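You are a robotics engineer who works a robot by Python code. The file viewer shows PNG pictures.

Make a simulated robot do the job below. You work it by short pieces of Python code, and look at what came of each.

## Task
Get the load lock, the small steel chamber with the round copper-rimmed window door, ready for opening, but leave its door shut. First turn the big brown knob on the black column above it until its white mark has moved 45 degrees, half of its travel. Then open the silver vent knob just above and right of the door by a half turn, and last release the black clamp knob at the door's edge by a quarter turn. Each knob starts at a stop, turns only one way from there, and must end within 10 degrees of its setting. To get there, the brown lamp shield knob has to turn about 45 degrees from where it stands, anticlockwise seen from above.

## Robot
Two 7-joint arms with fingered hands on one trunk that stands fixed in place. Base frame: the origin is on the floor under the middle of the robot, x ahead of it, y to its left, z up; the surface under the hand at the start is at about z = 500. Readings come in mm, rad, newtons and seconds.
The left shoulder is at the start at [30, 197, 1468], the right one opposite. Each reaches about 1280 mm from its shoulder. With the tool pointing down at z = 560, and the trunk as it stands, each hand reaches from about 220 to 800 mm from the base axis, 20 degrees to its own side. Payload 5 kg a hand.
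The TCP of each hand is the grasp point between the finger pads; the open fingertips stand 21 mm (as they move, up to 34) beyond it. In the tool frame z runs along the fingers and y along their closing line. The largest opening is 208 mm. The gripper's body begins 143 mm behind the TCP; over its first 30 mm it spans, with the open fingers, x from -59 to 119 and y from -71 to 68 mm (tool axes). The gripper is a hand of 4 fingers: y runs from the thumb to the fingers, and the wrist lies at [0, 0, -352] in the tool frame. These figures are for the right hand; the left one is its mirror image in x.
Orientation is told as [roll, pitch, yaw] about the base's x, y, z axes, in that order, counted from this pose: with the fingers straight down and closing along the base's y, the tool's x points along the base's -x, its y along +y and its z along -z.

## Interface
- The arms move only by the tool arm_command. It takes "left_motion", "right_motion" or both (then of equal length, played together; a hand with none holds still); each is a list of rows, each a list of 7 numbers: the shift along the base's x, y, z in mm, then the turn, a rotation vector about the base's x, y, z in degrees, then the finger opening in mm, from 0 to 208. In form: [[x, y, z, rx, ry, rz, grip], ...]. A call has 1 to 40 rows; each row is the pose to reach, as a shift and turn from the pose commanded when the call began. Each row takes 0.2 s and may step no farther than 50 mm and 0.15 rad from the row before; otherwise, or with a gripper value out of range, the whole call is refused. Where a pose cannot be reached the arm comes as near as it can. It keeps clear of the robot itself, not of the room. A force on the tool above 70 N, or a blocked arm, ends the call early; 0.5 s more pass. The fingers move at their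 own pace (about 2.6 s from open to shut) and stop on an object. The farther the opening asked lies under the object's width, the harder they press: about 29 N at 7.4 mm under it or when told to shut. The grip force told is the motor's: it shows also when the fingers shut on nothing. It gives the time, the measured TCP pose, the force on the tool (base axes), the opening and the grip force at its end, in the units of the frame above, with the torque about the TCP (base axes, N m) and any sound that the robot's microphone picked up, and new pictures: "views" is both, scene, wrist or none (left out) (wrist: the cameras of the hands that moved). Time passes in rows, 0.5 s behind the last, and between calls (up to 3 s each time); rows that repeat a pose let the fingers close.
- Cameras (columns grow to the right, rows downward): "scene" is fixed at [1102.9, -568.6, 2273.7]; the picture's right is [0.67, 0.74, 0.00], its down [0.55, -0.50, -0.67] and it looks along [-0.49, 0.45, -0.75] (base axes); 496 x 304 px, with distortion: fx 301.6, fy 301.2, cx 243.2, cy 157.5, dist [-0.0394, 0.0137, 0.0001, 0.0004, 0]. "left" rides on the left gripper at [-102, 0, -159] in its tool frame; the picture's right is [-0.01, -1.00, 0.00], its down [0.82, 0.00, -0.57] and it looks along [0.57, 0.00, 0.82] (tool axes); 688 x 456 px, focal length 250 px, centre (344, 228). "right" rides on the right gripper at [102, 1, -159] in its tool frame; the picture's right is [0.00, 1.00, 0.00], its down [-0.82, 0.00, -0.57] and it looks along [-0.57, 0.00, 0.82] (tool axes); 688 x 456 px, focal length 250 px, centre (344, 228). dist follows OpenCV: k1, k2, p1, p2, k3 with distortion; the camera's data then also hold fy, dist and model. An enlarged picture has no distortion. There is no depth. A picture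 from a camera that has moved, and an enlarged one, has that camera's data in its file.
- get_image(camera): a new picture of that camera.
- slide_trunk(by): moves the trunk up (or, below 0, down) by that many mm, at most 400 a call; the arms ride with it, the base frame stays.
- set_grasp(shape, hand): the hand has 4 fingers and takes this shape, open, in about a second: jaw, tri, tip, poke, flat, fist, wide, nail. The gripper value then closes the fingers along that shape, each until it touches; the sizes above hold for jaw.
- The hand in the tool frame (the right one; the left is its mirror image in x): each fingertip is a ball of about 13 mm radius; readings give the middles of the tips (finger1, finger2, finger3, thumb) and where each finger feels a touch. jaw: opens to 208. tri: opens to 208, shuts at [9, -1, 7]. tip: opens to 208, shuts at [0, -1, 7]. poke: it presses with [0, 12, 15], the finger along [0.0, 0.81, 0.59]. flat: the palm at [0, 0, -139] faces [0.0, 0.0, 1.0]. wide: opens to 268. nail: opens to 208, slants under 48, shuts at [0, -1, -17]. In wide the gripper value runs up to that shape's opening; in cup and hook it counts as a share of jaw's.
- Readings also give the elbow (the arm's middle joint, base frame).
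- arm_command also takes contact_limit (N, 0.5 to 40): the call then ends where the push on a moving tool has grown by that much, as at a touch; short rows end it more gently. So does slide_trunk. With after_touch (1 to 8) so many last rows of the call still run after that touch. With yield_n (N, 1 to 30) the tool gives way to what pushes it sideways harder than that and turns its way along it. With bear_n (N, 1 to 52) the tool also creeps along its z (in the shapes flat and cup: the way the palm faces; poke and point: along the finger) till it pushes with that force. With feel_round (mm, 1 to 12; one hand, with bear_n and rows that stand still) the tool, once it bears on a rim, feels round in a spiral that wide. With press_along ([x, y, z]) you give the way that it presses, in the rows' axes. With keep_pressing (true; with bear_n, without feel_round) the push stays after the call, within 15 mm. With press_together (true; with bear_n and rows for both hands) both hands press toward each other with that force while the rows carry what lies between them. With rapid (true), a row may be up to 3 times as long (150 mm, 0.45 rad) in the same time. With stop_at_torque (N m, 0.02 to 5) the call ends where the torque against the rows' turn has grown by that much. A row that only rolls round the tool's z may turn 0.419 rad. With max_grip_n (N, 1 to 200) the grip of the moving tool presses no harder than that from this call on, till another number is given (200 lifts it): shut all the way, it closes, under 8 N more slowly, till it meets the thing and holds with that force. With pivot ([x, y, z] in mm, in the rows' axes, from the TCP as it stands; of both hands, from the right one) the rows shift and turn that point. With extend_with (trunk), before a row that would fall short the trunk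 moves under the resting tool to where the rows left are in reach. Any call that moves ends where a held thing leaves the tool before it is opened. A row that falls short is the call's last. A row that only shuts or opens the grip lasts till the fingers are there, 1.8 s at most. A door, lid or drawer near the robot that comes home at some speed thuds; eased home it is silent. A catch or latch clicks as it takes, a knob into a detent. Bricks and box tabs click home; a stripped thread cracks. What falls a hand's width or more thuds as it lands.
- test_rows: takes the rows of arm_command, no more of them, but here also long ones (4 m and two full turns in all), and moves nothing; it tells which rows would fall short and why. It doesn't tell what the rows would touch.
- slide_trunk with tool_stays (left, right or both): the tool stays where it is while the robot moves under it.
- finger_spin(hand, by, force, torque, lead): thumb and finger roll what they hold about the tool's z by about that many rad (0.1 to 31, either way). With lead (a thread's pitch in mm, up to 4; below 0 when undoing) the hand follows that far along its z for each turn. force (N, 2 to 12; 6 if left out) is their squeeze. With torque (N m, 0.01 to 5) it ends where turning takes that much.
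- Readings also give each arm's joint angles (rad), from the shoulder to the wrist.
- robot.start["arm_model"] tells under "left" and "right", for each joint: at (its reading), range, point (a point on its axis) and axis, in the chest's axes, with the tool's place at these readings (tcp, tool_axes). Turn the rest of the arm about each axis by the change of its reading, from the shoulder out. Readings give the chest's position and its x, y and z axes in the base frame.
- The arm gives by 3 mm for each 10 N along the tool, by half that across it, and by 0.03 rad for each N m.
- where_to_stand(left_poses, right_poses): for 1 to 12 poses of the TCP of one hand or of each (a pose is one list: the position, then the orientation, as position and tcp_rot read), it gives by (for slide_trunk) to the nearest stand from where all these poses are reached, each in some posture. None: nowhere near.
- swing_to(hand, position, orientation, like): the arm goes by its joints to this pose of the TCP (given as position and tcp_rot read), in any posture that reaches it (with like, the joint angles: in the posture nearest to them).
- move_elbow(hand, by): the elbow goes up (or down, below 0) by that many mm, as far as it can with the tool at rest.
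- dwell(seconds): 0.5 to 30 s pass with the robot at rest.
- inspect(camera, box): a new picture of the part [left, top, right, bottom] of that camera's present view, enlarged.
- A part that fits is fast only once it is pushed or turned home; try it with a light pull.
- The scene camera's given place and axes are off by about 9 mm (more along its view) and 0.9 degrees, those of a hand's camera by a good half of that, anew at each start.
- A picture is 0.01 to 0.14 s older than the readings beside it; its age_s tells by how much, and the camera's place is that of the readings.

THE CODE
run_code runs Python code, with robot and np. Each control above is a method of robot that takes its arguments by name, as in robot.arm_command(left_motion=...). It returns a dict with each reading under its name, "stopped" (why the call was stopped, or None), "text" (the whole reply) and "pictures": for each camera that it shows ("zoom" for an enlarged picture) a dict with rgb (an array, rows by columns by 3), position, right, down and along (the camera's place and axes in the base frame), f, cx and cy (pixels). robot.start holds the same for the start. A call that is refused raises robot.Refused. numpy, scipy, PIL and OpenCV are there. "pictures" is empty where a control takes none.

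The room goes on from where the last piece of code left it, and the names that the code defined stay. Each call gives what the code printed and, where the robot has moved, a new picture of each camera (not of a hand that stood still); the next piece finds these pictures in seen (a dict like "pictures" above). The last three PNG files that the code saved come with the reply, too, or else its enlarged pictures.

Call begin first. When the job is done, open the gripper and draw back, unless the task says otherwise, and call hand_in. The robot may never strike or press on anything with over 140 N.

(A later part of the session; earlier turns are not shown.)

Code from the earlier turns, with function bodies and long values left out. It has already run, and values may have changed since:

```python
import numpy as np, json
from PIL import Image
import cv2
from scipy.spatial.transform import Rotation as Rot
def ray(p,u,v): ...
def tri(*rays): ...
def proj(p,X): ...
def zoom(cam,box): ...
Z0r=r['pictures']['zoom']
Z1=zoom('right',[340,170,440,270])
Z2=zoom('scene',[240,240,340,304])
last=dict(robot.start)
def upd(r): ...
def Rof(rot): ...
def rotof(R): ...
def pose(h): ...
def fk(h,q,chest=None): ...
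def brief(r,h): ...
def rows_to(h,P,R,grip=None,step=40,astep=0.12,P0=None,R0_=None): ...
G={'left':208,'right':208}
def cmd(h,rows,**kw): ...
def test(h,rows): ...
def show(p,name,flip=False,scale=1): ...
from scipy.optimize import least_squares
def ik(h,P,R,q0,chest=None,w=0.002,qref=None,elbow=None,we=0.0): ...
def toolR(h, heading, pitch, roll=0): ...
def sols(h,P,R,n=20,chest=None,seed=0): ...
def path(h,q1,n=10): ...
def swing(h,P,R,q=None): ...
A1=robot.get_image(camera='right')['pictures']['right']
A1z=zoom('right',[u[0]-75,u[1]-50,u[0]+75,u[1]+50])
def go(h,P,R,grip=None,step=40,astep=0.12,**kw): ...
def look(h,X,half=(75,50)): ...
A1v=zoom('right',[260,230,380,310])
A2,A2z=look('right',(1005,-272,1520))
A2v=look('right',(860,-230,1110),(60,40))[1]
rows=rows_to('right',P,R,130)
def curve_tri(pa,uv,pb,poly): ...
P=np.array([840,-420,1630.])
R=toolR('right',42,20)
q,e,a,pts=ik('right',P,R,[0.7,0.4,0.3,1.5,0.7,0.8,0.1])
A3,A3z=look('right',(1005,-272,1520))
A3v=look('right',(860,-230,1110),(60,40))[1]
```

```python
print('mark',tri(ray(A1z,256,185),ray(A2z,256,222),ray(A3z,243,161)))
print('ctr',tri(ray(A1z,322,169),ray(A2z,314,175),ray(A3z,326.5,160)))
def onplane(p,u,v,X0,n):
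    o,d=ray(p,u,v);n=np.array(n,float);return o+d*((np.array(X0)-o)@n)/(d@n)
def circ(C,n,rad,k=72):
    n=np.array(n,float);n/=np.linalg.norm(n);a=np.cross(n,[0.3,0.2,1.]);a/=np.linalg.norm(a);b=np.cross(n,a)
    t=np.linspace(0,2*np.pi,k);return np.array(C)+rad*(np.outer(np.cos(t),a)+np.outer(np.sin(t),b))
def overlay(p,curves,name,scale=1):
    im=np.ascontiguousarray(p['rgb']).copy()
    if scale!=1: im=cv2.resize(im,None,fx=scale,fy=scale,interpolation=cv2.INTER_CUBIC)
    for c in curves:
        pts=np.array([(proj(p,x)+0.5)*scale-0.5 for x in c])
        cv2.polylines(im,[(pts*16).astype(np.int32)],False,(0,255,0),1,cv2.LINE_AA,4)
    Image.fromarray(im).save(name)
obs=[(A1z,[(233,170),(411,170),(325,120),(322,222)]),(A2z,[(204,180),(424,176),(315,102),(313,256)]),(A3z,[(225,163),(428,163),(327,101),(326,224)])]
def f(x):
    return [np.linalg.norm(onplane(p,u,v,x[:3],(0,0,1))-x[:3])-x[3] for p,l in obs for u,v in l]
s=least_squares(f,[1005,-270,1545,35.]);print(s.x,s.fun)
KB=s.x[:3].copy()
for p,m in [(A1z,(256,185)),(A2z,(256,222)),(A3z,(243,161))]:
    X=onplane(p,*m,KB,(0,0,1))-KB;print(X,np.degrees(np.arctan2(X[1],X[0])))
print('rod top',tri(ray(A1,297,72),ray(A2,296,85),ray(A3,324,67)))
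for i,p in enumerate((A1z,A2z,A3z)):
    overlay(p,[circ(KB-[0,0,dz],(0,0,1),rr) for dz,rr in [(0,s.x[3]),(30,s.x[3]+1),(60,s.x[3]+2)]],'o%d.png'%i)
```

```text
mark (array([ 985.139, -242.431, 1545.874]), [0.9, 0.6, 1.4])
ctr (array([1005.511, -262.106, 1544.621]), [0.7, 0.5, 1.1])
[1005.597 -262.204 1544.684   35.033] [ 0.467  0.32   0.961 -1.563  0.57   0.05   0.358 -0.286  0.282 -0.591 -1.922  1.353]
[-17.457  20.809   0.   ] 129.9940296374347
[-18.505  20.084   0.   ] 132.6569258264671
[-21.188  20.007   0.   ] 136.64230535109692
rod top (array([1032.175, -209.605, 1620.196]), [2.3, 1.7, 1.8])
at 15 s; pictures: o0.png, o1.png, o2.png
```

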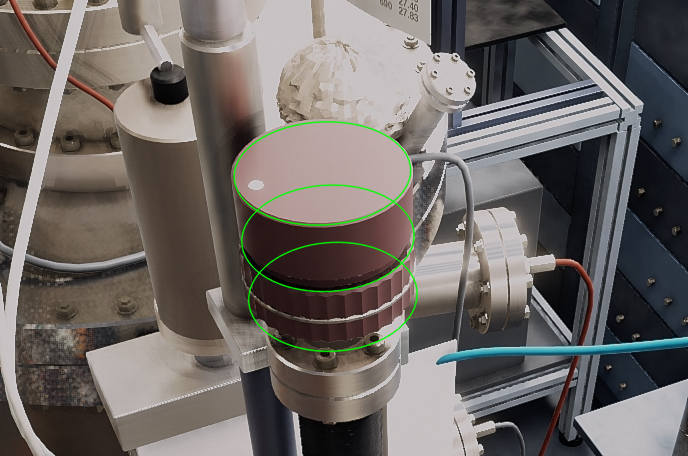

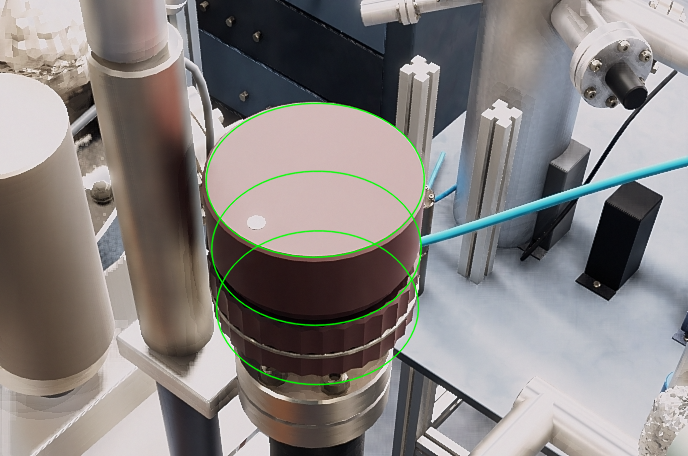

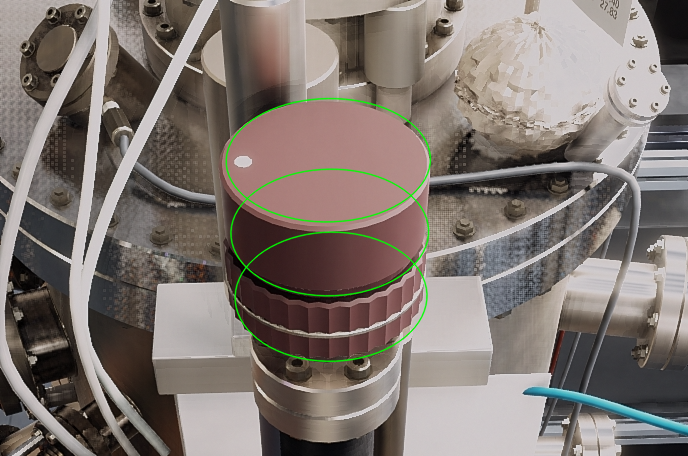

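```python
print(last['right_fingertips'])
GB=np.array([KB[0],KB[1],1531.])
R=toolR('right',18,15);P=GB-R[:,2]*118
rows=rows_to('right',P,R,100);print(test('right',rows))
r=go('right',P,R,100)
print(last['right_fingertips'])
A4,A4z=look('right',GB,(105,70))
```

```text
[[37.3, 161.7, -16.8], [0.6, 77.3, 7.9], [-37.2, 162.1, -17.7], [-0.1, -80.8, 5.9]]
every row is in reach
right fingertips at the last pose, as now bent (base frame): [[940.0, -454.0, 1603.0], [928.0, -369.0, 1560.0], [921.0, -461.0, 1532.0], [878.0, -219.0, 1561.0]]
stopped: None t 16.9
   right position [897.2, -297.3, 1564.4];   right tcp_rot [0.011, 1.313, -2.821];   right contact_force [-0.4, -0.6, -0.2];   right moment [0.03, 0.01, 0.07];   right gripper_width 99.1;   right grasp_force 0.1;   right joint angles [0.712, 0.286, 0.572, 1.902, 2.082, 0.321, -1.169];   right elbow [175.3, -436.9, 1857.7]; chest [5.0, -2.1, 1465.8]
[[36.7, 155.6, -11.9], [-0.1, 61.9, 8.2], [-36.9, 154.6, -12.3], [0.1, -64.5, 5.4]]
at 17 s; pictures: scene, right, 035_zoom.png
```

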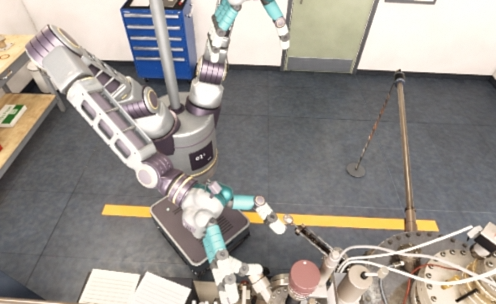

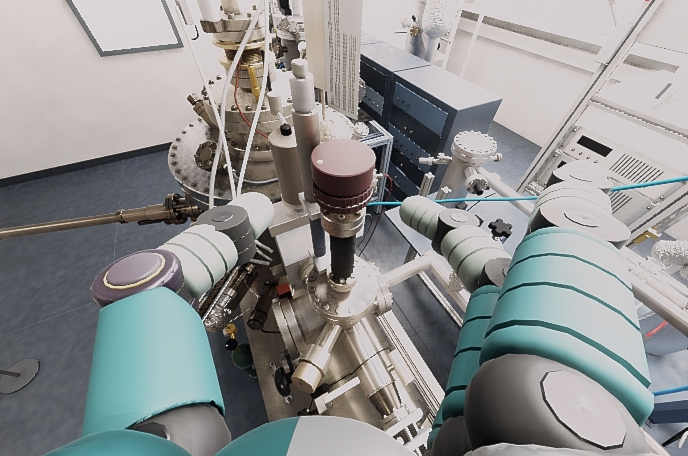

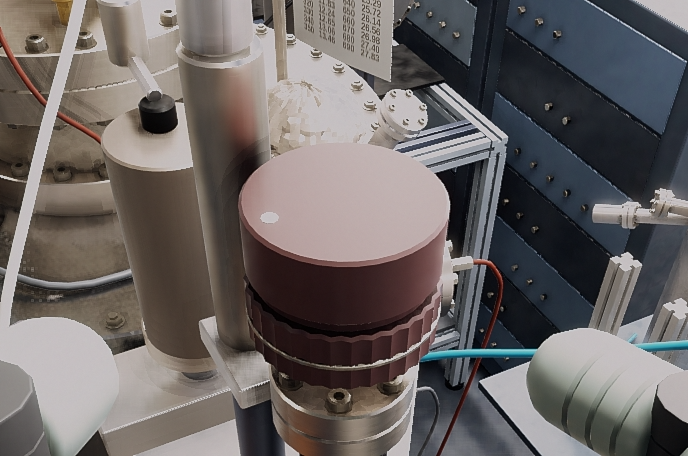

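```python
def tips(h):
    P,R=pose(h);return np.array([P+R@np.array(t) for t in last[h+'_fingertips']])
def sph(p,C,rad): return circ(C,np.array(C)-p['position'],rad)
T=tips('right')
A4w=zoom('right',[200,130,480,290])
overlay(A4w,[sph(A4w,T[1],13),sph(A4w,T[3],13),circ(KB,(0,0,1),35)],'o0.png',2)
print('mark',tri(ray(A1z,256,185),ray(A2z,256,222),ray(A3z,243,161),ray(A4z,269,217)))
```

```text
mark (array([ 985.154, -242.478, 1545.714]), [1.0, 0.7, 1.3, 0.4])
at 17 s; pictures: o0.png
```

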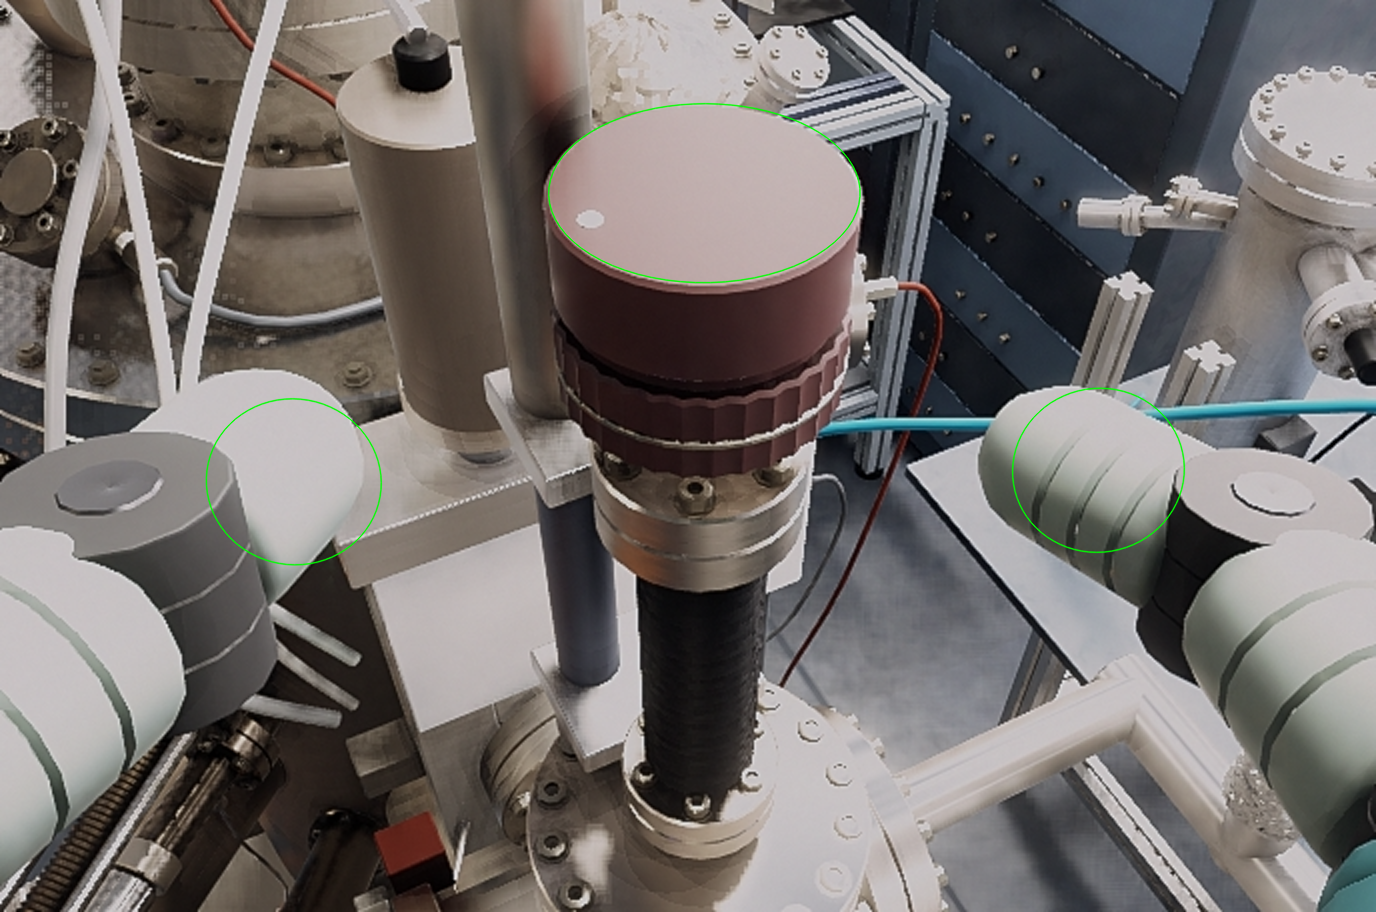

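```python
def corr(p,x):
    # x: shift (cam axes, mm), rotvec (cam axes, rad)
    C=np.array([p['right'],p['down'],p['along']]).T
    C2=C@Rot.from_rotvec(x[3:6]).as_matrix()
    q=dict(p);q['position']=np.array(p['position'])+C@x[:3];q['right'],q['down'],q['along']=C2.T
    return q
FR={'ventdot':[(Z1,301,129),(A1v,219,330),(A2v,371,270),(A3v,268,246)],
 'mark':[(A1z,256,185),(A2z,256,222),(A3z,243,161),(A4z,269,217)],
 'ctr':[(Z0r,351,381),(A1z,322,169),(A2z,314,175),(A3z,326.5,160),(A4z,344,201)],
 'wrench':[(A1v,110,421),(A2v,57,325),(Z0r,363,52)],
 'ball':[(Z0r,499,94),(A2,221,375)]}
known=[(A4w,T[1],(1062/2,466/2)),(A4w,T[3],(277/2,456/2))]
def calib(F,known,ks=1.5):
    def f(x):
        e=[x[:3]/3,x[3:]/0.005]
        for l in F.values():
            rs=[ray(corr(p,x),u,v) for p,u,v in l];X,_=tri(*rs)
            for o,d in rs:
                e.append(np.cross(X-o,d)/(0.4+0.0015*np.linalg.norm(X-o)))
        for p,X,uv in known:
            o,d=ray(corr(p,x),*uv);e.append(np.cross(X-o,d)/ks)
        return np.concatenate(e)
    s=least_squares(f,np.zeros(6),x_scale=[1,1,1,.002,.002,.002])
    print(s.x[:3],np.degrees(s.x[3:]),s.cost,0.5*np.sum(f(np.zeros(6))**2))
    for k,l in F.items(): print(k,tri(*[ray(corr(p,s.x),u,v) for p,u,v in l]))
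    return s.x
x0=calib(FR,[]);XR=calib(FR,known)
```

```text
[-15.357 -15.151  -5.875] [-1.887  2.606  0.106] 415.2056604968257 2234.0119358179795
ventdot (array([ 821.291, -250.349, 1194.294]), [12.4, 6.2, 4.8, 6.5])
mark (array([ 989.107, -242.834, 1546.86 ]), [4.8, 1.0, 1.6, 5.6])
ctr (array([1008.807, -263.68 , 1546.017]), [1.9, 4.0, 0.6, 1.0, 5.4])
wrench (array([927.449,  15.224, 312.563]), [34.3, 14.8, 42.0])
ball (array([ 728.603,   41.059, 1144.048]), [7.1, 7.1])
[-10.933  -9.109  -1.097] [-1.555  2.335  0.102] 470.61157028797703 2244.9142431176747
ventdot (array([ 822.038, -251.911, 1193.698]), [14.1, 6.9, 5.8, 7.4])
mark (array([ 989.116, -245.581, 1541.292]), [4.1, 0.7, 0.7, 4.9])
ctr (array([1008.301, -265.984, 1541.896]), [3.8, 4.4, 1.3, 1.0, 4.1])
wrench (array([927.555,  12.838, 321.941]), [37.1, 15.0, 47.4])
ball (array([ 728.637,   34.72 , 1151.055]), [7.6, 7.6])
at 17 s; pictures: none, as the robot has not moved
```

```python
import itertools
for k,l in FR.items():
    print(k,tri(*[ray(p,u,v) for p,u,v in l]))
    for (i,a),(j,b) in itertools.combinations(enumerate(l),2): print('    ',i,j,tri(ray(*a),ray(*b)))
for n in ['Z0r','Z1','A1','A1z','A1v','A2','A2z','A2v','A3','A3z','A3v','A4','A4w']:
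    p=globals()[n];print(n,p['position'],p['along'],p['right'],p['f'],p['cx'],p['cy'])
```

```text
ventdot (array([ 822.724, -245.982, 1189.033]), [16.4, 6.2, 7.7, 4.6])
     0 1 (array([ 809.249, -258.369, 1218.341]), [10.5, 10.5])
     0 2 (array([ 838.869, -246.957, 1141.355]), [8.2, 8.2])
     0 3 (array([ 813.632, -257.788, 1206.87 ]), [8.6, 8.6])
     1 2 (array([ 826.684, -239.269, 1186.748]), [0.8, 0.8])
     1 3 (array([ 819.656, -246.14 , 1203.24 ]), [2.0, 2.0])
     2 3 (array([ 823.988, -240.091, 1186.595]), [3.5, 3.5])
mark (array([ 985.154, -242.478, 1545.714]), [1.0, 0.7, 1.3, 0.4])
     0 1 (array([ 986.434, -242.184, 1545.657]), [0.3, 0.3])
     0 2 (array([ 981.795, -245.115, 1548.443]), [0.9, 0.9])
     0 3 (array([ 984.612, -243.096, 1546.513]), [0.6, 0.6])
     1 2 (array([ 985.064, -242.151, 1545.347]), [0.9, 0.9])
     1 3 (array([ 987.026, -242.009, 1544.29 ]), [0.3, 0.3])
     2 3 (array([ 983.291, -243.508, 1546.291]), [0.4, 0.4])
ctr (array([1000.269, -267.682, 1545.781]), [16.5, 4.4, 6.7, 2.4, 3.9])
     0 1 (array([ 942.668, -291.385, 1582.218]), [6.4, 6.4])
     0 2 (array([1072.351, -267.883, 1486.879]), [1.8, 1.8])
     0 3 (array([ 981.23 , -283.394, 1557.055]), [7.1, 7.1])
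     0 4 (array([ 887.225, -300.47 , 1618.241]), [5.9, 5.9])
     1 2 (array([1005.949, -262.   , 1545.001]), [0.1, 0.1])
     1 3 (array([1003.504, -263.442, 1545.971]), [0.8, 0.8])
     1 4 (array([1004.249, -262.592, 1544.788]), [1.3, 1.3])
     2 3 (array([1005.578, -262.01 , 1544.091]), [0.8, 0.8])
     2 4 (array([1007.883, -261.798, 1541.809]), [1.0, 1.0])
     3 4 (array([1004.893, -262.138, 1543.183]), [0.4, 0.4])
wrench (array([849.211, -66.693, 694.632]), [43.3, 73.7, 116.6])
     0 1 (array([922.398,  30.548, 520.039]), [2.4, 2.4])
     0 2 (array([ 720.135, -211.33 , 1113.101]), [69.2, 69.2])
     1 2 (array([988.67 ,  58.495, -20.334]), [85.5, 85.5])
ball (array([ 741.422,   58.487, 1081.258]), [10.3, 10.3])
     0 1 (array([ 741.422,   58.487, 1081.258]), [10.3, 10.3])
Z0r [ 430.  -380.5 1914.2] [ 0.571 -0.002 -0.821] [0.006 1.    0.002] 439.0 280.9 207.0
Z1 [ 430.  -380.5 1914.2] [ 0.571 -0.002 -0.821] [0.006 1.    0.002] 1141.3 134.2 264.5
A1 [ 633.  -439.5 1809.7] [ 0.541  0.199 -0.817] [ 0.338 -0.941 -0.006] 250.3 344.0 228.0
A1z [ 633.  -439.5 1809.7] [ 0.541  0.199 -0.817] [ 0.338 -0.941 -0.006] 1141.3 421.5 629.3
A1v [ 633.  -439.5 1809.7] [ 0.541  0.199 -0.817] [ 0.338 -0.941 -0.006] 1426.6 480.8 -11.4
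A2 [ 719.4 -240.9 1803.4] [ 0.494 -0.041 -0.868] [-0.092 -0.996 -0.006] 250.3 344.0 228.0
A2z [ 719.4 -240.9 1803.4] [ 0.494 -0.041 -0.868] [-0.092 -0.996 -0.006] 1141.3 325.8 551.8
A2v [ 719.4 -240.9 1803.4] [ 0.494 -0.041 -0.868] [-0.092 -0.996 -0.006] 1426.6 389.6 -245.1
A3 [ 754.5 -498.4 1781.2] [ 0.425  0.39  -0.817] [ 0.67  -0.742 -0.006] 250.3 344.0 228.0
A3z [ 754.5 -498.4 1781.2] [ 0.425  0.39  -0.817] [ 0.67  -0.742 -0.006] 1141.3 344.0 579.1
A3v [ 754.5 -498.4 1781.2] [ 0.425  0.39  -0.817] [ 0.67  -0.742 -0.006] 1426.6 600.5 -131.1
A4 [ 775.8 -336.1 1703.5] [ 0.617  0.196 -0.762] [ 0.302 -0.953 -0.   ] 250.3 344.0 228.0
A4w [ 775.8 -336.1 1703.5] [ 0.617  0.196 -0.762] [ 0.302 -0.953 -0.   ] 615.0 353.8 272.2
at 17 s; pictures: none, as the robot has not moved
```

```python
FR['wrench']=[(A1v,110,421),(A2v,57,325),(Z0r,398,81)]
x0=calib(FR,[]);XR=calib(FR,known)
```

```text
[4.419 1.736 0.311] [-0.277  0.448 -0.449] 10.852104756981824 285.5387911536824
ventdot (array([ 824.181, -250.839, 1183.699]), [1.0, 0.9, 2.0, 1.1])
mark (array([ 986.671, -248.425, 1540.989]), [0.7, 1.3, 0.4, 0.4])
ctr (array([1006.817, -268.499, 1539.284]), [2.0, 1.1, 0.6, 1.4, 0.6])
wrench (array([917.534,  14.153, 507.269]), [2.1, 1.6, 0.5])
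ball (array([ 731.846,   41.592, 1114.352]), [0.6, 0.6])
[ 3.414  1.481 -1.677] [-0.289  0.505 -0.538] 12.733266994899756 296.4410984533774
ventdot (array([ 823.528, -250.794, 1183.719]), [1.1, 0.9, 2.0, 1.2])
mark (array([ 986.357, -247.542, 1541.895]), [0.7, 0.9, 0.2, 0.4])
ctr (array([1006.465, -267.827, 1540.288]), [2.4, 1.2, 0.4, 1.3, 0.8])
wrench (array([916.859,  14.155, 505.637]), [2.4, 1.8, 0.8])
ball (array([ 730.751,   42.388, 1113.542]), [0.7, 0.7])
at 17 s; pictures: none, as the robot has not moved
```

```python
KB=np.array([1006.5,-267.8,1540.3]);GB=KB-[0,0,13]
def bpose(th,back=0):
    R=toolR('right',th,15);return GB-R[:,2]*(7+back)+R[:,1]*1.3,R
P,R=bpose(18,60);r=go('right',P,R,98,step=25)
P,R=bpose(18,0);r=go('right',P,R,98,step=10,contact_limit=6)
print(tips('right'),GB)
A5,A5z=look('right',GB,(150,100))
```

```text
stopped: None t 18.0
   right position [945.2, -291.2, 1543.5];   right tcp_rot [0.0, 1.309, -2.827];   right contact_force [-0.4, 0.0, 0.1];   right moment [0.01, 0.01, 0.0];   right gripper_width 98.7;   right grasp_force 0.1;   right joint angles [0.639, 0.4, 0.539, 1.794, 2.098, 0.284, -1.216];   right elbow [220.2, -450.0, 1830.7]; chest [6.2, -2.0, 1467.1]
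stopped: None t 21.0
   right position [1001.5, -268.6, 1529.2];   right tcp_rot [-0.007, 1.308, -2.834];   right contact_force [-0.1, 0.6, -0.9];   right moment [-0.01, 0.0, -0.01];   right gripper_width 98.7;   right grasp_force 0.2;   right joint angles [0.52, 0.511, 0.475, 1.662, 2.147, 0.241, -1.269];   right elbow [273.2, -443.5, 1804.7]; chest [6.0, -1.7, 1467.1]
[[1042.899 -429.035 1569.761]
 [1028.144 -325.022 1526.861]
 [1025.104 -432.896 1497.8  ]
 [ 986.54  -205.638 1528.011]] [1006.5 -267.8 1527.3]
at 21 s; pictures: scene, right, 041_zoom.png
```

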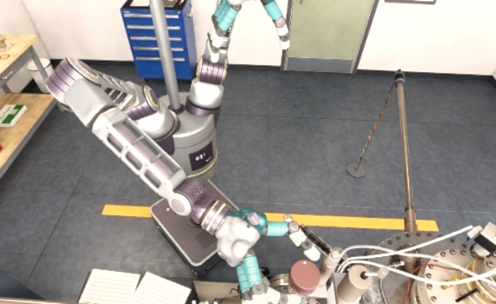

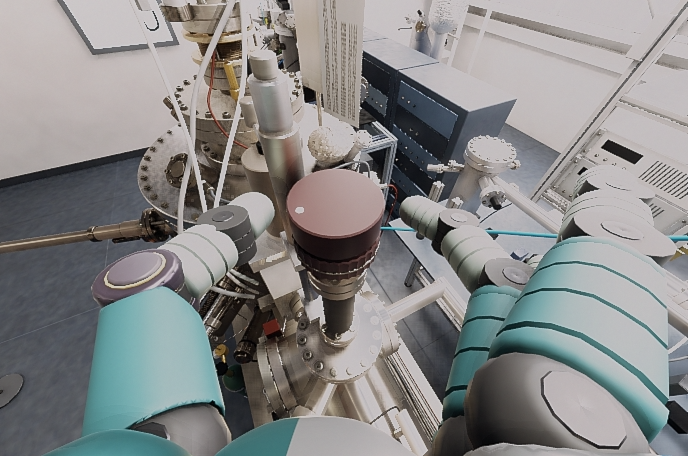

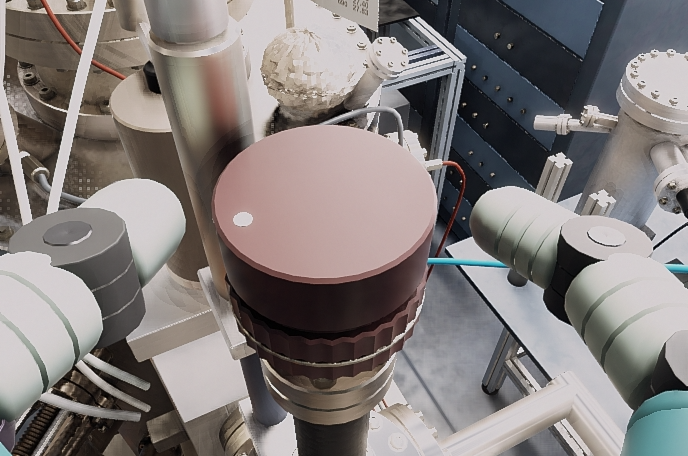

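```python
def markang(p,cal=True,name=None):
    if cal: p=corr(p,XR)
    im=p['rgb'].astype(float)
    c=circ(KB,(0,0,1),41);uv=np.array([proj(p,x) for x in c])
    m=np.zeros(im.shape[:2],np.uint8);cv2.fillPoly(m,[uv.astype(np.int32)],1)
    # rectified top view
    g=np.linspace(-45,45,361);XX,YY=np.meshgrid(g,g[::-1])
    Pts=np.stack([KB[0]+XX,KB[1]+YY,np.full_like(XX,KB[2])],-1)-p['position']
    z=Pts@p['along'];U=p['cx']+p['f']*(Pts@p['right'])/z;V=p['cy']+p['f']*(Pts@p['down'])/z
    out=cv2.remap(p['rgb'],U.astype(np.float32),V.astype(np.float32),cv2.INTER_LINEAR)
    if name:
        o=out.copy();cv2.circle(o,(180,180),140,(0,255,0),1);Image.fromarray(o).save(name)
    rr=np.hypot(XX,YY);b=out[...,2].astype(float);sel=(rr>22)&(rr<32)
    thr=(np.median(b[sel])+np.percentile(b[sel],99.5))/2
    k=sel&(b>thr);x,y=XX[k].mean(),YY[k].mean()
    return round(float(np.degrees(np.arctan2(y,x))%360),1),round(float(np.hypot(x,y)),1),int(k.sum())
print([markang(p) for p in (A1z,A2z,A3z,A4z)],markang(A5z,name='o0.png'))
P,R=bpose(18,0);r=go('right',P,R,90)
r=cmd('right',[[0,0,0,0,0,0,55]]*4,max_grip_n=20);print(r['text'])
```

```text
[(128.2, 27.4, 491), (134.0, 28.3, 459), (129.6, 28.8, 513), (129.5, 27.8, 470)] (129.0, 29.4, 446)
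stopped: None t 21.7
   right position [998.1, -271.5, 1527.2];   right tcp_rot [-0.004, 1.308, -2.831];   right contact_force [0.0, 0.0, 0.0];   right moment [0.0, 0.01, -0.01];   right gripper_width 83.9;   right grasp_force 0.1;   right joint angles [0.525, 0.508, 0.475, 1.667, 2.143, 0.244, -1.265];   right elbow [271.2, -444.7, 1802.3]; chest [5.8, -1.9, 1467.1]
t: 23.7
left_position: [449.1, 51.4, 1802.5]
left_tcp_rot: [-0.001, -0.003, 2.62]
left_contact_force: [-0.1, -0.1, 0.0]
left_mean force: [-0.24, 0.02, 0.04]
left_moment: [-0.02, 0.0, -0.01]
left_gripper_width: 207.8
left_grasp_force: 0.1
left_shape: jaw
left_fingertips: [[-36.9, 117.2, 8.2], [-0.2, 116.8, 8.6], [36.7, 116.7, 8.3], [0.2, -120.7, 6.2]]
left_joint angles: [-0.641, 0.192, 0.12, 1.164, -0.305, 2.016, -1.433]
left_elbow: [131.3, 275.4, 1930.1]
right_position: [1000.4, -269.8, 1528.8]
right_tcp_rot: [-0.005, 1.307, -2.827]
right_contact_force: [1.8, 0.8, 0.9]
right_mean force: [0.83, 1.32, 0.31]
right_moment: [0.02, -0.03, 0.1]
right_gripper_width: 67.6
right_grasp_force: 20.2
right_shape: tip
right_fingertips: [[36.7, 131.9, 2.8], [-0.4, 43.8, 8.0], [-37.0, 126.0, 4.1], [-0.3, -50.2, 4.5]]
right_touch: [-, [0.0, 34.7, 6.9], -, [1.0, -37.7, 8.4]]
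right_joint angles: [0.532, 0.511, 0.483, 1.665, 2.131, 0.243, -1.258]
right_elbow: [267.8, -444.9, 1803.4]
right joints allow a turn about the tool's z of: [5.061, -2.094]
trunk travel left (down, up): [-320.0, 170.0]
chest position: [4.9, -2.1, 1466.3]
chest axes: [[1.0, 0.0, -0.0036], [0.0, 1.0, 0.0008], [0.0036, -0.0008, 1.0]]
at 24 s; pictures: scene, right, o0.png
```

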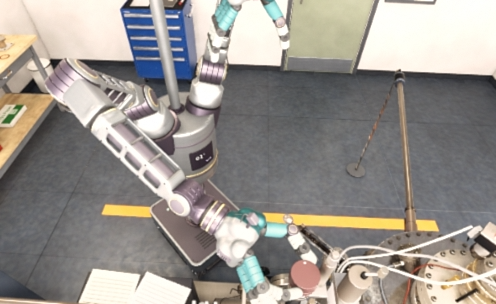

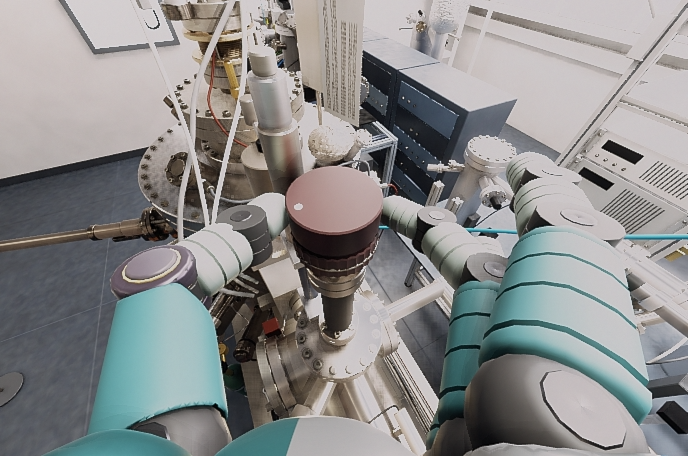

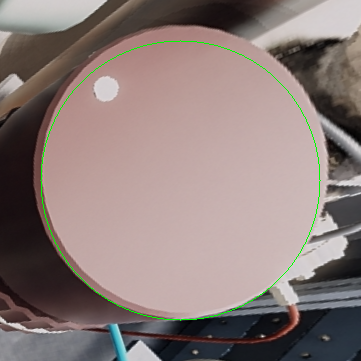

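```python
B0=look('right',GB,(150,100))[1]
def turn(h,C,axis,deg,step=3,grip=None,**kw):
    P,R=pose(h);axis=np.array(axis,float)/np.linalg.norm(axis)
    n=int(np.ceil(abs(deg)/step));g=G[h] if grip is None else grip
    rows=[[0,0,0]+list(axis*deg*i/n)+[g] for i in range(1,n+1)]
    r=cmd(h,rows,pivot=[float(x) for x in (np.array(C)-P)],**kw);brief(r,h)
    print('   tips',last[h+'_fingertips'],r.get(h+'_touch'),[l for l in r['text'].split('\n') if 'sound' in l or 'heard' in l])
    return r
T=tips('right');Cb=(T[1]+T[3])/2;print(Cb)
Cb=np.array([1006.7,-266.3,1527])
r=turn('right',Cb,(0,0,1),15,step=2.5,stop_at_torque=1.0)
B1=look('right',GB,(150,100))[1]
print(markang(B0,name='o0.png'),markang(B1,name='o1.png'))
```

```text
[1005.036 -264.893 1526.837]
stopped: None t 25.6
   right position [1001.7, -271.9, 1527.3];   right tcp_rot [-0.011, 1.308, -2.573];   right contact_force [-0.6, 1.4, 0.9];   right moment [0.03, 0.0, 0.11];   right gripper_width 66.9;   right grasp_force 20.4;   right joint angles [0.623, 0.607, 0.532, 1.456, 1.075, 0.468, -0.36];   right elbow [290.8, -473.9, 1760.9]; chest [5.2, -2.6, 1466.0]
   tips [[36.5, 123.7, 5.6], [-0.4, 43.8, 8.0], [-37.2, 123.9, 6.2], [-0.3, -50.2, 4.5]] [None, [-0.2, 35.1, 6.1], None, [0.7, -37.7, 7.8]] []
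(130.1, 27.9, 459) (144.2, 28.2, 488)
at 26 s; pictures: scene, right, o0.png, o1.png
```

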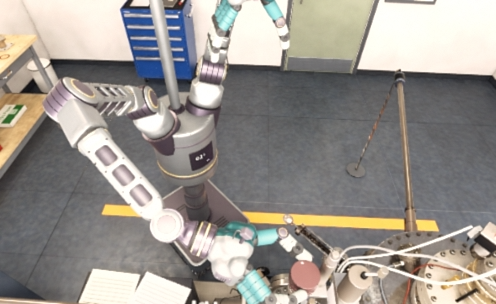

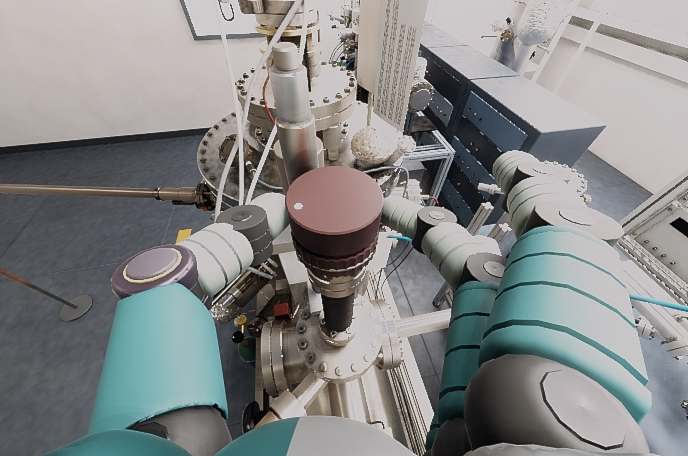

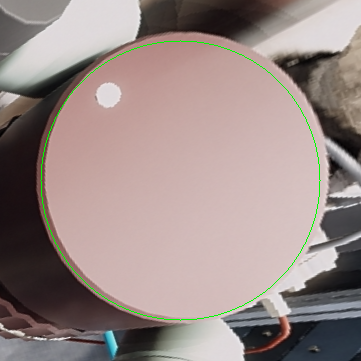

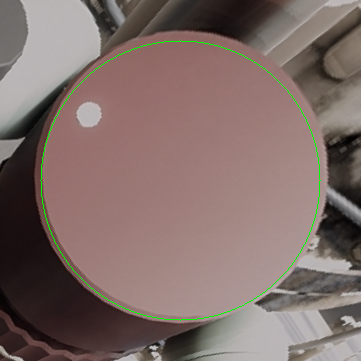

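```python
P,R=pose('right')
rows=[[0,0,0,0,0,31*i/12,55] for i in range(1,13)];print(test('right',rows))
r=turn('right',Cb,(0,0,1),31,step=2.6,stop_at_torque=1.0)
B2=look('right',GB,(150,100))[1]
print(markang(B2,name='o1.png'))
```

```text
every row is in reach
right fingertips at the last pose, as now bent (base frame): [[1119.0, -314.0, 1562.0], [1044.0, -286.0, 1526.0], [1111.0, -332.0, 1491.0], [958.0, -247.0, 1527.0]]
stopped: None t 28.5
   right position [1006.6, -275.2, 1528.1];   right tcp_rot [-0.009, 1.294, -2.037];   right contact_force [-3.0, 3.1, -0.5];   right moment [0.0, -0.01, 0.02];   right gripper_width 65.9;   right grasp_force 19.7;   right joint angles [0.417, 1.082, 0.337, 0.387, 0.66, 1.442, 0.051];   right elbow [440.0, -416.2, 1587.9]; chest [5.3, -1.6, 1465.1]
   tips [[36.5, 123.7, 5.6], [-0.2, 43.8, 7.3], [-37.2, 123.9, 6.2], [0.0, -50.3, 6.1]] [None, [0.5, 34.0, 6.4], None, [0.7, -37.8, 8.4]] []
(175.5, 27.8, 504)
at 28 s; pictures: scene, right, o1.png
```

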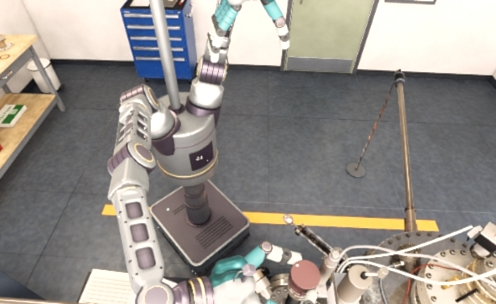

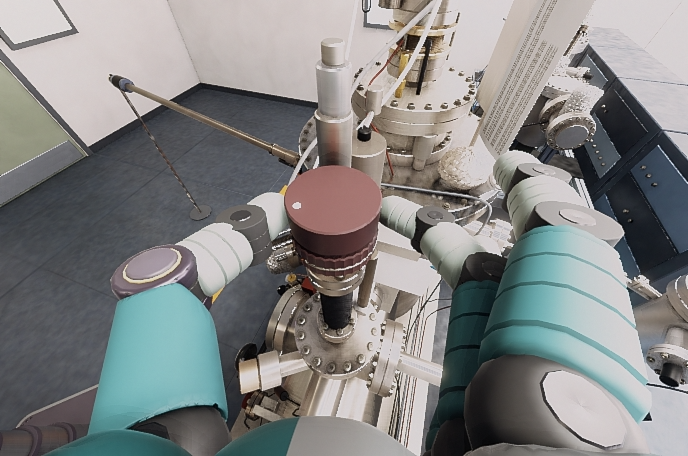

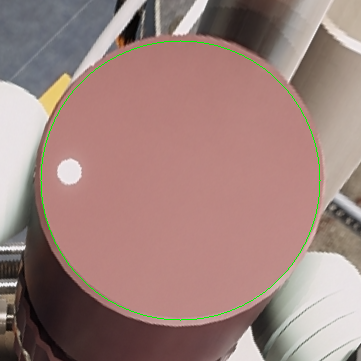

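```python
r=cmd('right',[[0,0,0,0,0,0,105]]*2);brief(r,'right')
P,R=pose('right')
r=go('right',P-R[:,2]*120+[0,0,15],R,105,step=20)
B3=look('right',GB,(105,70))[1];print(markang(B3))
S1=zoom('scene',[240,240,340,304])
for p,c,m in [(Z2,(320,163),(315,107))]:
    X=onplane(p,*m,KB,(0,0,1))-onplane(p,*c,KB,(0,0,1));print(X,np.degrees(np.arctan2(X[1],X[0])))
```

```text
stopped: None t 31.4
   right position [1006.5, -275.6, 1528.2];   right tcp_rot [-0.016, 1.298, -2.039];   right contact_force [-0.2, -0.6, 0.6];   right moment [0.01, 0.02, 0.02];   right gripper_width 104.1;   right grasp_force 0.1;   right joint angles [0.419, 1.082, 0.337, 0.389, 0.661, 1.442, 0.051];   right elbow [440.0, -416.2, 1587.9]; chest [6.0, -1.7, 1465.7]
stopped: None t 33.1
   right position [981.7, -326.6, 1552.9];   right tcp_rot [0.014, 1.307, -2.014];   right contact_force [-1.0, 0.1, -0.3];   right moment [-0.01, 0.0, -0.05];   right gripper_width 104.2;   right grasp_force 0.0;   right joint angles [0.456, 1.119, 0.422, 0.225, 0.583, 1.562, 0.11];   right elbow [440.6, -423.5, 1570.6]; chest [5.1, -2.1, 1466.5]
(176.1, 27.9, 495)
[-20.962  21.074   0.   ] 134.84637381435937
at 33 s; pictures: scene, right, 060_zoom.png, 061_zoom.png
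```

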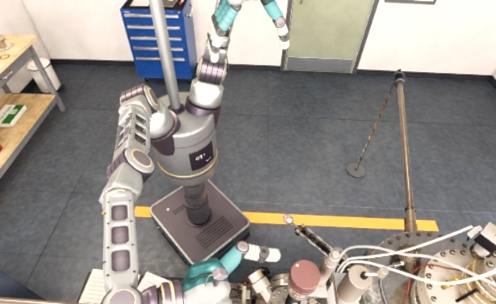

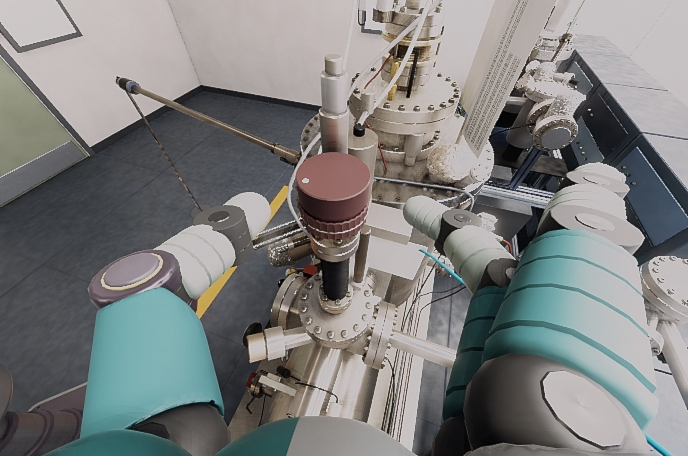

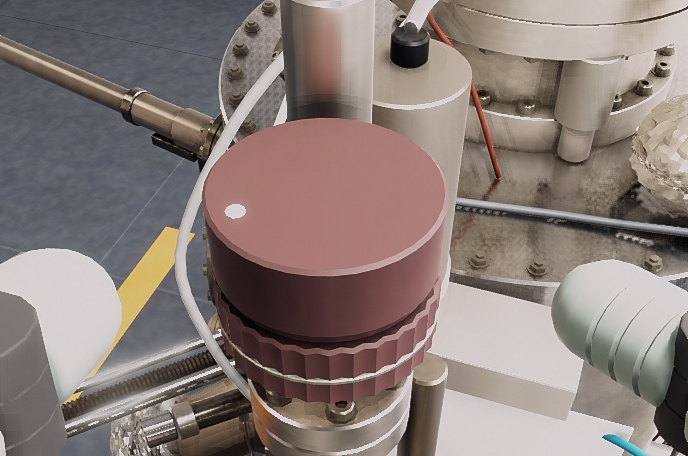

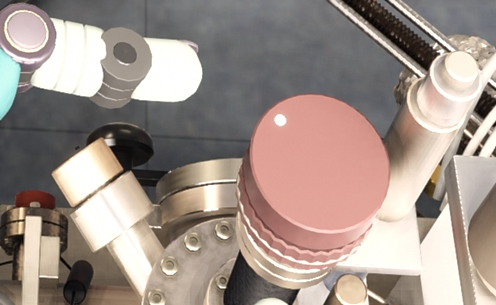

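```python
X=onplane(S1,280,120,KB,(0,0,1))-onplane(S1,320,163,KB,(0,0,1));print(X,np.degrees(np.arctan2(X[1],X[0])))
print(r['text'][:600])
P,R=pose('right')
P1=P+[-70,-30,30]
rows=rows_to('right',P1,R,105,step=20);print(test('right',rows))
r=go('right',P1,R,105,step=20)
P2=np.array([780,-380,1560.]);R2=toolR('right',25,25)
rows=rows_to('right',P2,R2,105);print(test('right',rows))
```

```text
[-28.907   1.917   0.   ] 176.20518284170106
t: 33.1
left_position: [448.8, 50.9, 1802.6]
left_tcp_rot: [-0.003, -0.003, 2.62]
left_contact_force: [-0.1, -0.4, -0.1]
left_moment: [0.01, -0.01, -0.04]
left_gripper_width: 207.8
left_grasp_force: 0.0
left_shape: jaw
left_fingertips: [[-36.9, 117.2, 8.2], [-0.2, 116.8, 8.6], [36.7, 116.7, 8.3], [0.2, -120.7, 6.2]]
left_joint angles: [-0.679, 0.188, 0.07, 1.168, -0.298, 2.012, -1.442]
left_elbow: [134.4, 277.7, 1930.1]
right_position: [981.7, -326.6, 1552.9]
right_tcp_rot: [0.014, 1.307, -2.014]
right_contact_force: [-1.0, 0.1, -0.3]
right_moment: [-0.01, 0.0, -0.05]
right_gripper_width: 104.
every row is in reach
right fingertips at the last pose, as now bent (base frame): [[1050.0, -431.0, 1621.0], [970.0, -377.0, 1578.0], [1043.0, -453.0, 1550.0], [850.0, -320.0, 1579.0]]
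stopped: None t 34.6
   right position [906.8, -355.5, 1581.8];   right tcp_rot [0.018, 1.308, -2.014];   right contact_force [-1.3, 0.4, 0.9];   right moment [-0.03, 0.02, -0.04];   right gripper_width 104.6;   right grasp_force 0.0;   right joint angles [0.627, 0.794, 0.405, 0.803, 0.702, 1.412, -0.068];   right elbow [336.8, -491.9, 1687.5]; chest [3.5, -2.1, 1467.9]
every row is in reach
right fingertips at the last pose, as now bent (base frame): [[851.0, -525.0, 1598.0], [816.0, -435.0, 1555.0], [821.0, -542.0, 1533.0], [758.0, -315.0, 1556.0]]
at 35 s; pictures: scene, right
```

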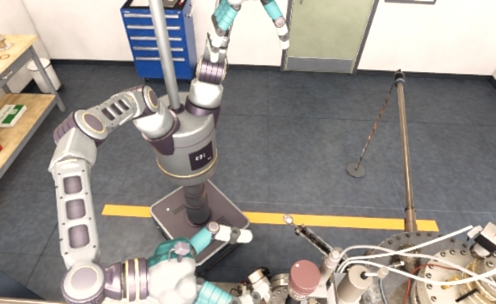

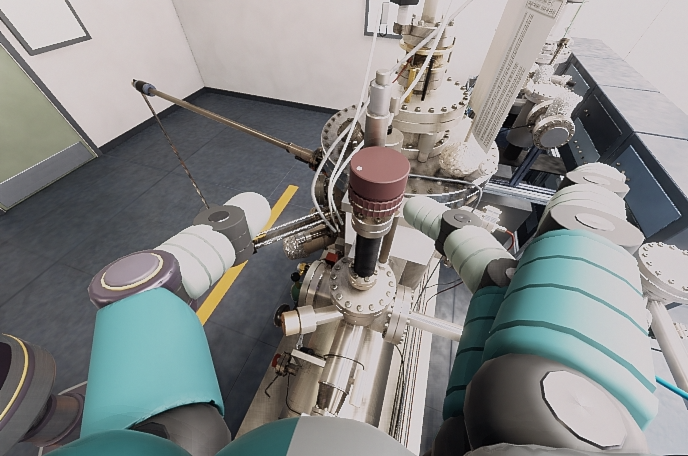

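```python
r=go('right',P2,R2,105)
P3=np.array([700,-255,1300.]);R3=toolR('right',0,20)
rows=rows_to('right',P3,R3,105);print(test('right',rows))
for q,pts in sols('right',P3,R3,8): print(q,pts[3],pts[5])
```

```text
stopped: None t 36.5
   right position [782.5, -378.9, 1558.7];   right tcp_rot [-0.018, 1.133, -2.726];   right contact_force [1.3, -0.6, -0.6];   right moment [0.09, 0.04, 0.09];   right gripper_width 104.7;   right grasp_force 0.0;   right joint angles [0.829, 0.091, 0.421, 1.901, 1.138, 0.59, -0.288];   right elbow [102.2, -403.3, 1895.6]; chest [5.1, -3.0, 1466.3]
right hand would fall short: row 8 (row 8: joint 4, 5 at its end (1 is at the shoulder); short by 8.0 mm and 0.017 rad; the last pose is in reach with the trunk moved by 50.0 mm; with extend_with the robot looks for a place from which the rows are in reach)
right fingertips at the last pose, as now bent (base frame): [[698.0, -416.0, 1341.0], [707.0, -320.0, 1297.0], [669.0, -420.0, 1273.0], [704.0, -187.0, 1297.0]]
at 37 s; pictures: scene, right
```

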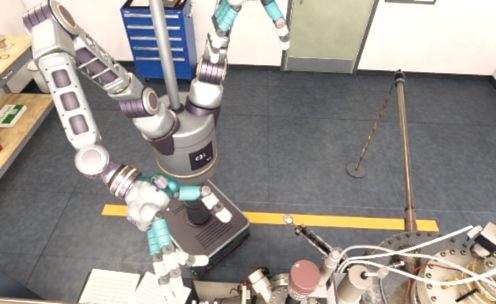

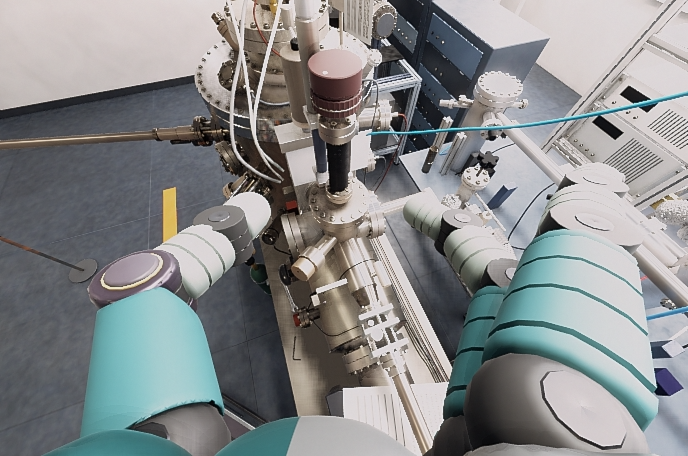

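```python
PLs,RLs=pose('left')
rows=rows_to('left',PLs+[0,150,-150],RLs,208);print(test('left',rows))
r=go('left',PLs+[0,150,-150],RLs,208)
r=upd(robot.slide_trunk(by=130));brief(r,'right');brief(r,'left')
rows=rows_to('right',P3,R3,105);print(test('right',rows))
for q,pts in sols('right',P3,R3,8): print(q,pts[3],pts[5])
```

```text
every row is in reach
left fingertips at the last pose, as now bent (base frame): [[357.0, 121.0, 1645.0], [389.0, 102.0, 1645.0], [421.0, 84.0, 1645.0], [508.0, 307.0, 1647.0]]
stopped: None t 38.2
   left position [449.3, 205.2, 1649.3];   left tcp_rot [0.005, -0.002, 2.619];   left contact_force [0.4, -0.4, 0.7];   left moment [0.04, 0.02, -0.02];   left gripper_width 207.8;   left grasp_force 0.0;   left joint angles [-0.475, -0.075, -0.072, 1.682, -0.323, 1.67, -1.7];   left elbow [36.3, 360.3, 1918.9]; chest [4.1, -0.1, 1467.3]
stopped: None t 40.3
   right position [780.7, -377.3, 1689.1];   right tcp_rot [-0.018, 1.131, -2.719];   right contact_force [0.4, -0.2, 0.5];   right moment [-0.05, 0.01, 0.06];   right gripper_width 104.7;   right grasp_force 0.1;   right joint angles [0.815, 0.087, 0.408, 1.892, 1.121, 0.597, -0.267];   right elbow [97.3, -399.2, 2023.4]; chest [4.2, -1.9, 1593.2]
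stopped: None t 40.3
   left position [448.8, 202.5, 1779.0];   left tcp_rot [0.001, -0.003, 2.618];   left contact_force [-0.2, -0.1, -0.3];   left moment [0.01, 0.0, 0.05];   left gripper_width 207.8;   left grasp_force 0.2;   left joint angles [-0.511, -0.073, -0.098, 1.674, -0.33, 1.681, -1.691];   left elbow [38.8, 362.1, 2046.6]; chest [4.2, -1.9, 1593.2]
every row is in reach
right fingertips at the last pose, as now bent (base frame): [[698.0, -416.0, 1341.0], [708.0, -320.0, 1298.0], [669.0, -419.0, 1273.0], [706.0, -187.0, 1298.0]]
[ 1.1    1.088  0.794  2.471 -0.182 -1.238  0.433] [ 256.141 -617.921 1649.287] [ 369.113 -255.05  1420.38 ]
[-0.226  0.933 -0.561  2.471 -0.146 -1.46   1.636] [ 431.327 -220.664 1858.353] [ 369.128 -255.072 1420.42 ]
[ 1.081  1.071  0.774  2.471 -0.185 -1.242  0.46 ] [ 261.488 -613.736 1658.286] [ 369.113 -255.052 1420.38 ]
at 40 s; pictures: scene, right, left
```

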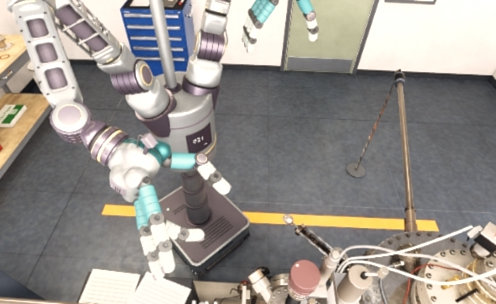

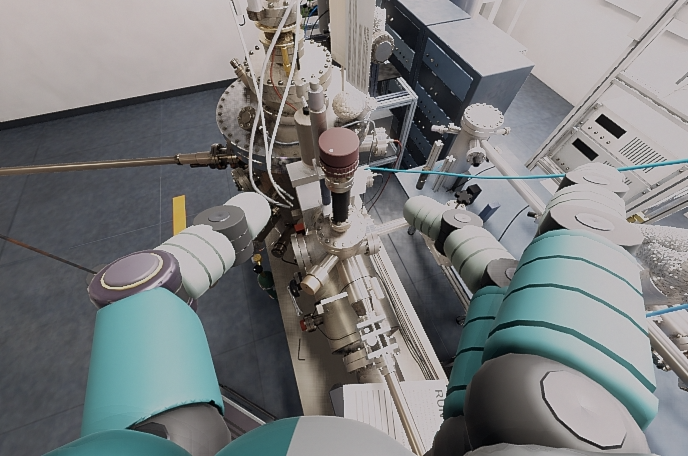

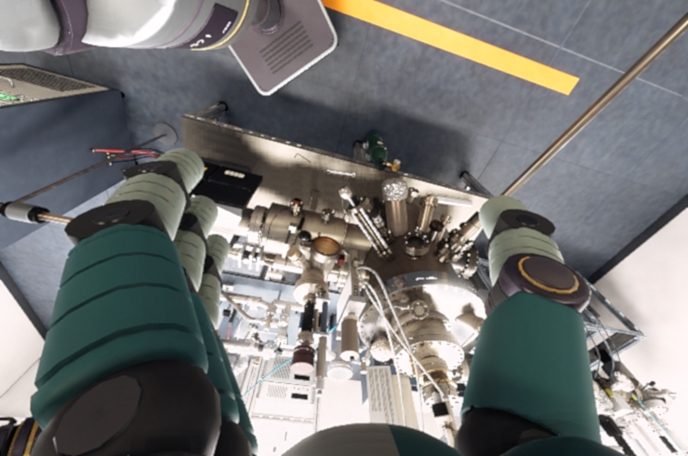

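```python
P3=np.array([715,-255,1300.]);R3=toolR('right',0,20)
q,e,a,pts=ik('right',P3,R3,[0.7,0.85,0.45,2.4,-0.2,-1.3,0.8]);print(q,e,a);path('right',q)
```

```text
[ 0.733  0.878  0.435  2.44  -0.187 -1.284  0.832] 3.320893326646913e-06 1.0377372934807148e-06
0.0 tcp [ 777. -377. 1693.] wrist [ 489. -513. 1842.] elbow [  98. -404. 2023.] y [ 0.42 -0.91 -0.01]
0.1 tcp [ 773. -398. 1585.] wrist [ 500. -500. 1783.] elbow [ 124. -426. 2007.] y [ 0.33 -0.94 -0.03]
0.2 tcp [ 761. -415. 1492.] wrist [ 506. -482. 1726.] elbow [ 151. -446. 1988.] y [ 0.25 -0.97 -0.  ]
0.3 tcp [ 747. -427. 1416.] wrist [ 507. -460. 1671.] elbow [ 176. -464. 1967.] y [ 0.19 -0.98  0.05]
0.4 tcp [ 735. -431. 1357.] wrist [ 502. -435. 1621.] elbow [ 202. -480. 1944.] y [ 0.14 -0.99  0.11]
0.5 tcp [ 728. -427. 1313.] wrist [ 493. -408. 1574.] elbow [ 226. -493. 1919.] y [ 0.1  -0.98  0.16]
0.6 tcp [ 726. -411. 1285.] wrist [ 478. -378. 1533.] elbow [ 250. -505. 1892.] y [ 0.07 -0.98  0.2 ]
0.7 tcp [ 727. -384. 1270.] wrist [ 460. -347. 1496.] elbow [ 273. -514. 1863.] y [ 0.04 -0.98  0.21]
0.8 tcp [ 727. -347. 1267.] wrist [ 438. -316. 1465.] elbow [ 295. -520. 1832.] y [ 0.02 -0.98  0.18]
0.9 tcp [ 724. -302. 1278.] wrist [ 412. -285. 1440.] elbow [ 316. -524. 1801.] y [ 0.   -0.99  0.11]
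1.0 tcp [ 715. -255. 1300.] wrist [ 384. -255. 1420.] elbow [ 335. -526. 1768.] y [ 0. -1.  0.]
at 40 s; pictures: none, as the robot has not moved
```

```python
r=swing('right',P3,R3,q)
V1,V1z=look('right',(845,-230,1140),(105,70))
V1y=look('right',(825,-251,1178),(57,38))[1]
```

```text
stopped: None t 45.1
   right position [714.2, -255.4, 1300.3];   right tcp_rot [0.008, 1.22, -3.138];   right contact_force [0.7, -0.8, 0.2];   right moment [0.0, 0.0, 0.01];   right gripper_width 104.4;   right grasp_force 0.1;   right joint angles [0.731, 0.876, 0.433, 2.449, -0.183, -1.297, 0.829];   right elbow [331.6, -523.6, 1775.5]; chest [4.7, -0.6, 1596.6]
at 45 s; pictures: scene, right, 077_zoom.png, 079_zoom.png
```

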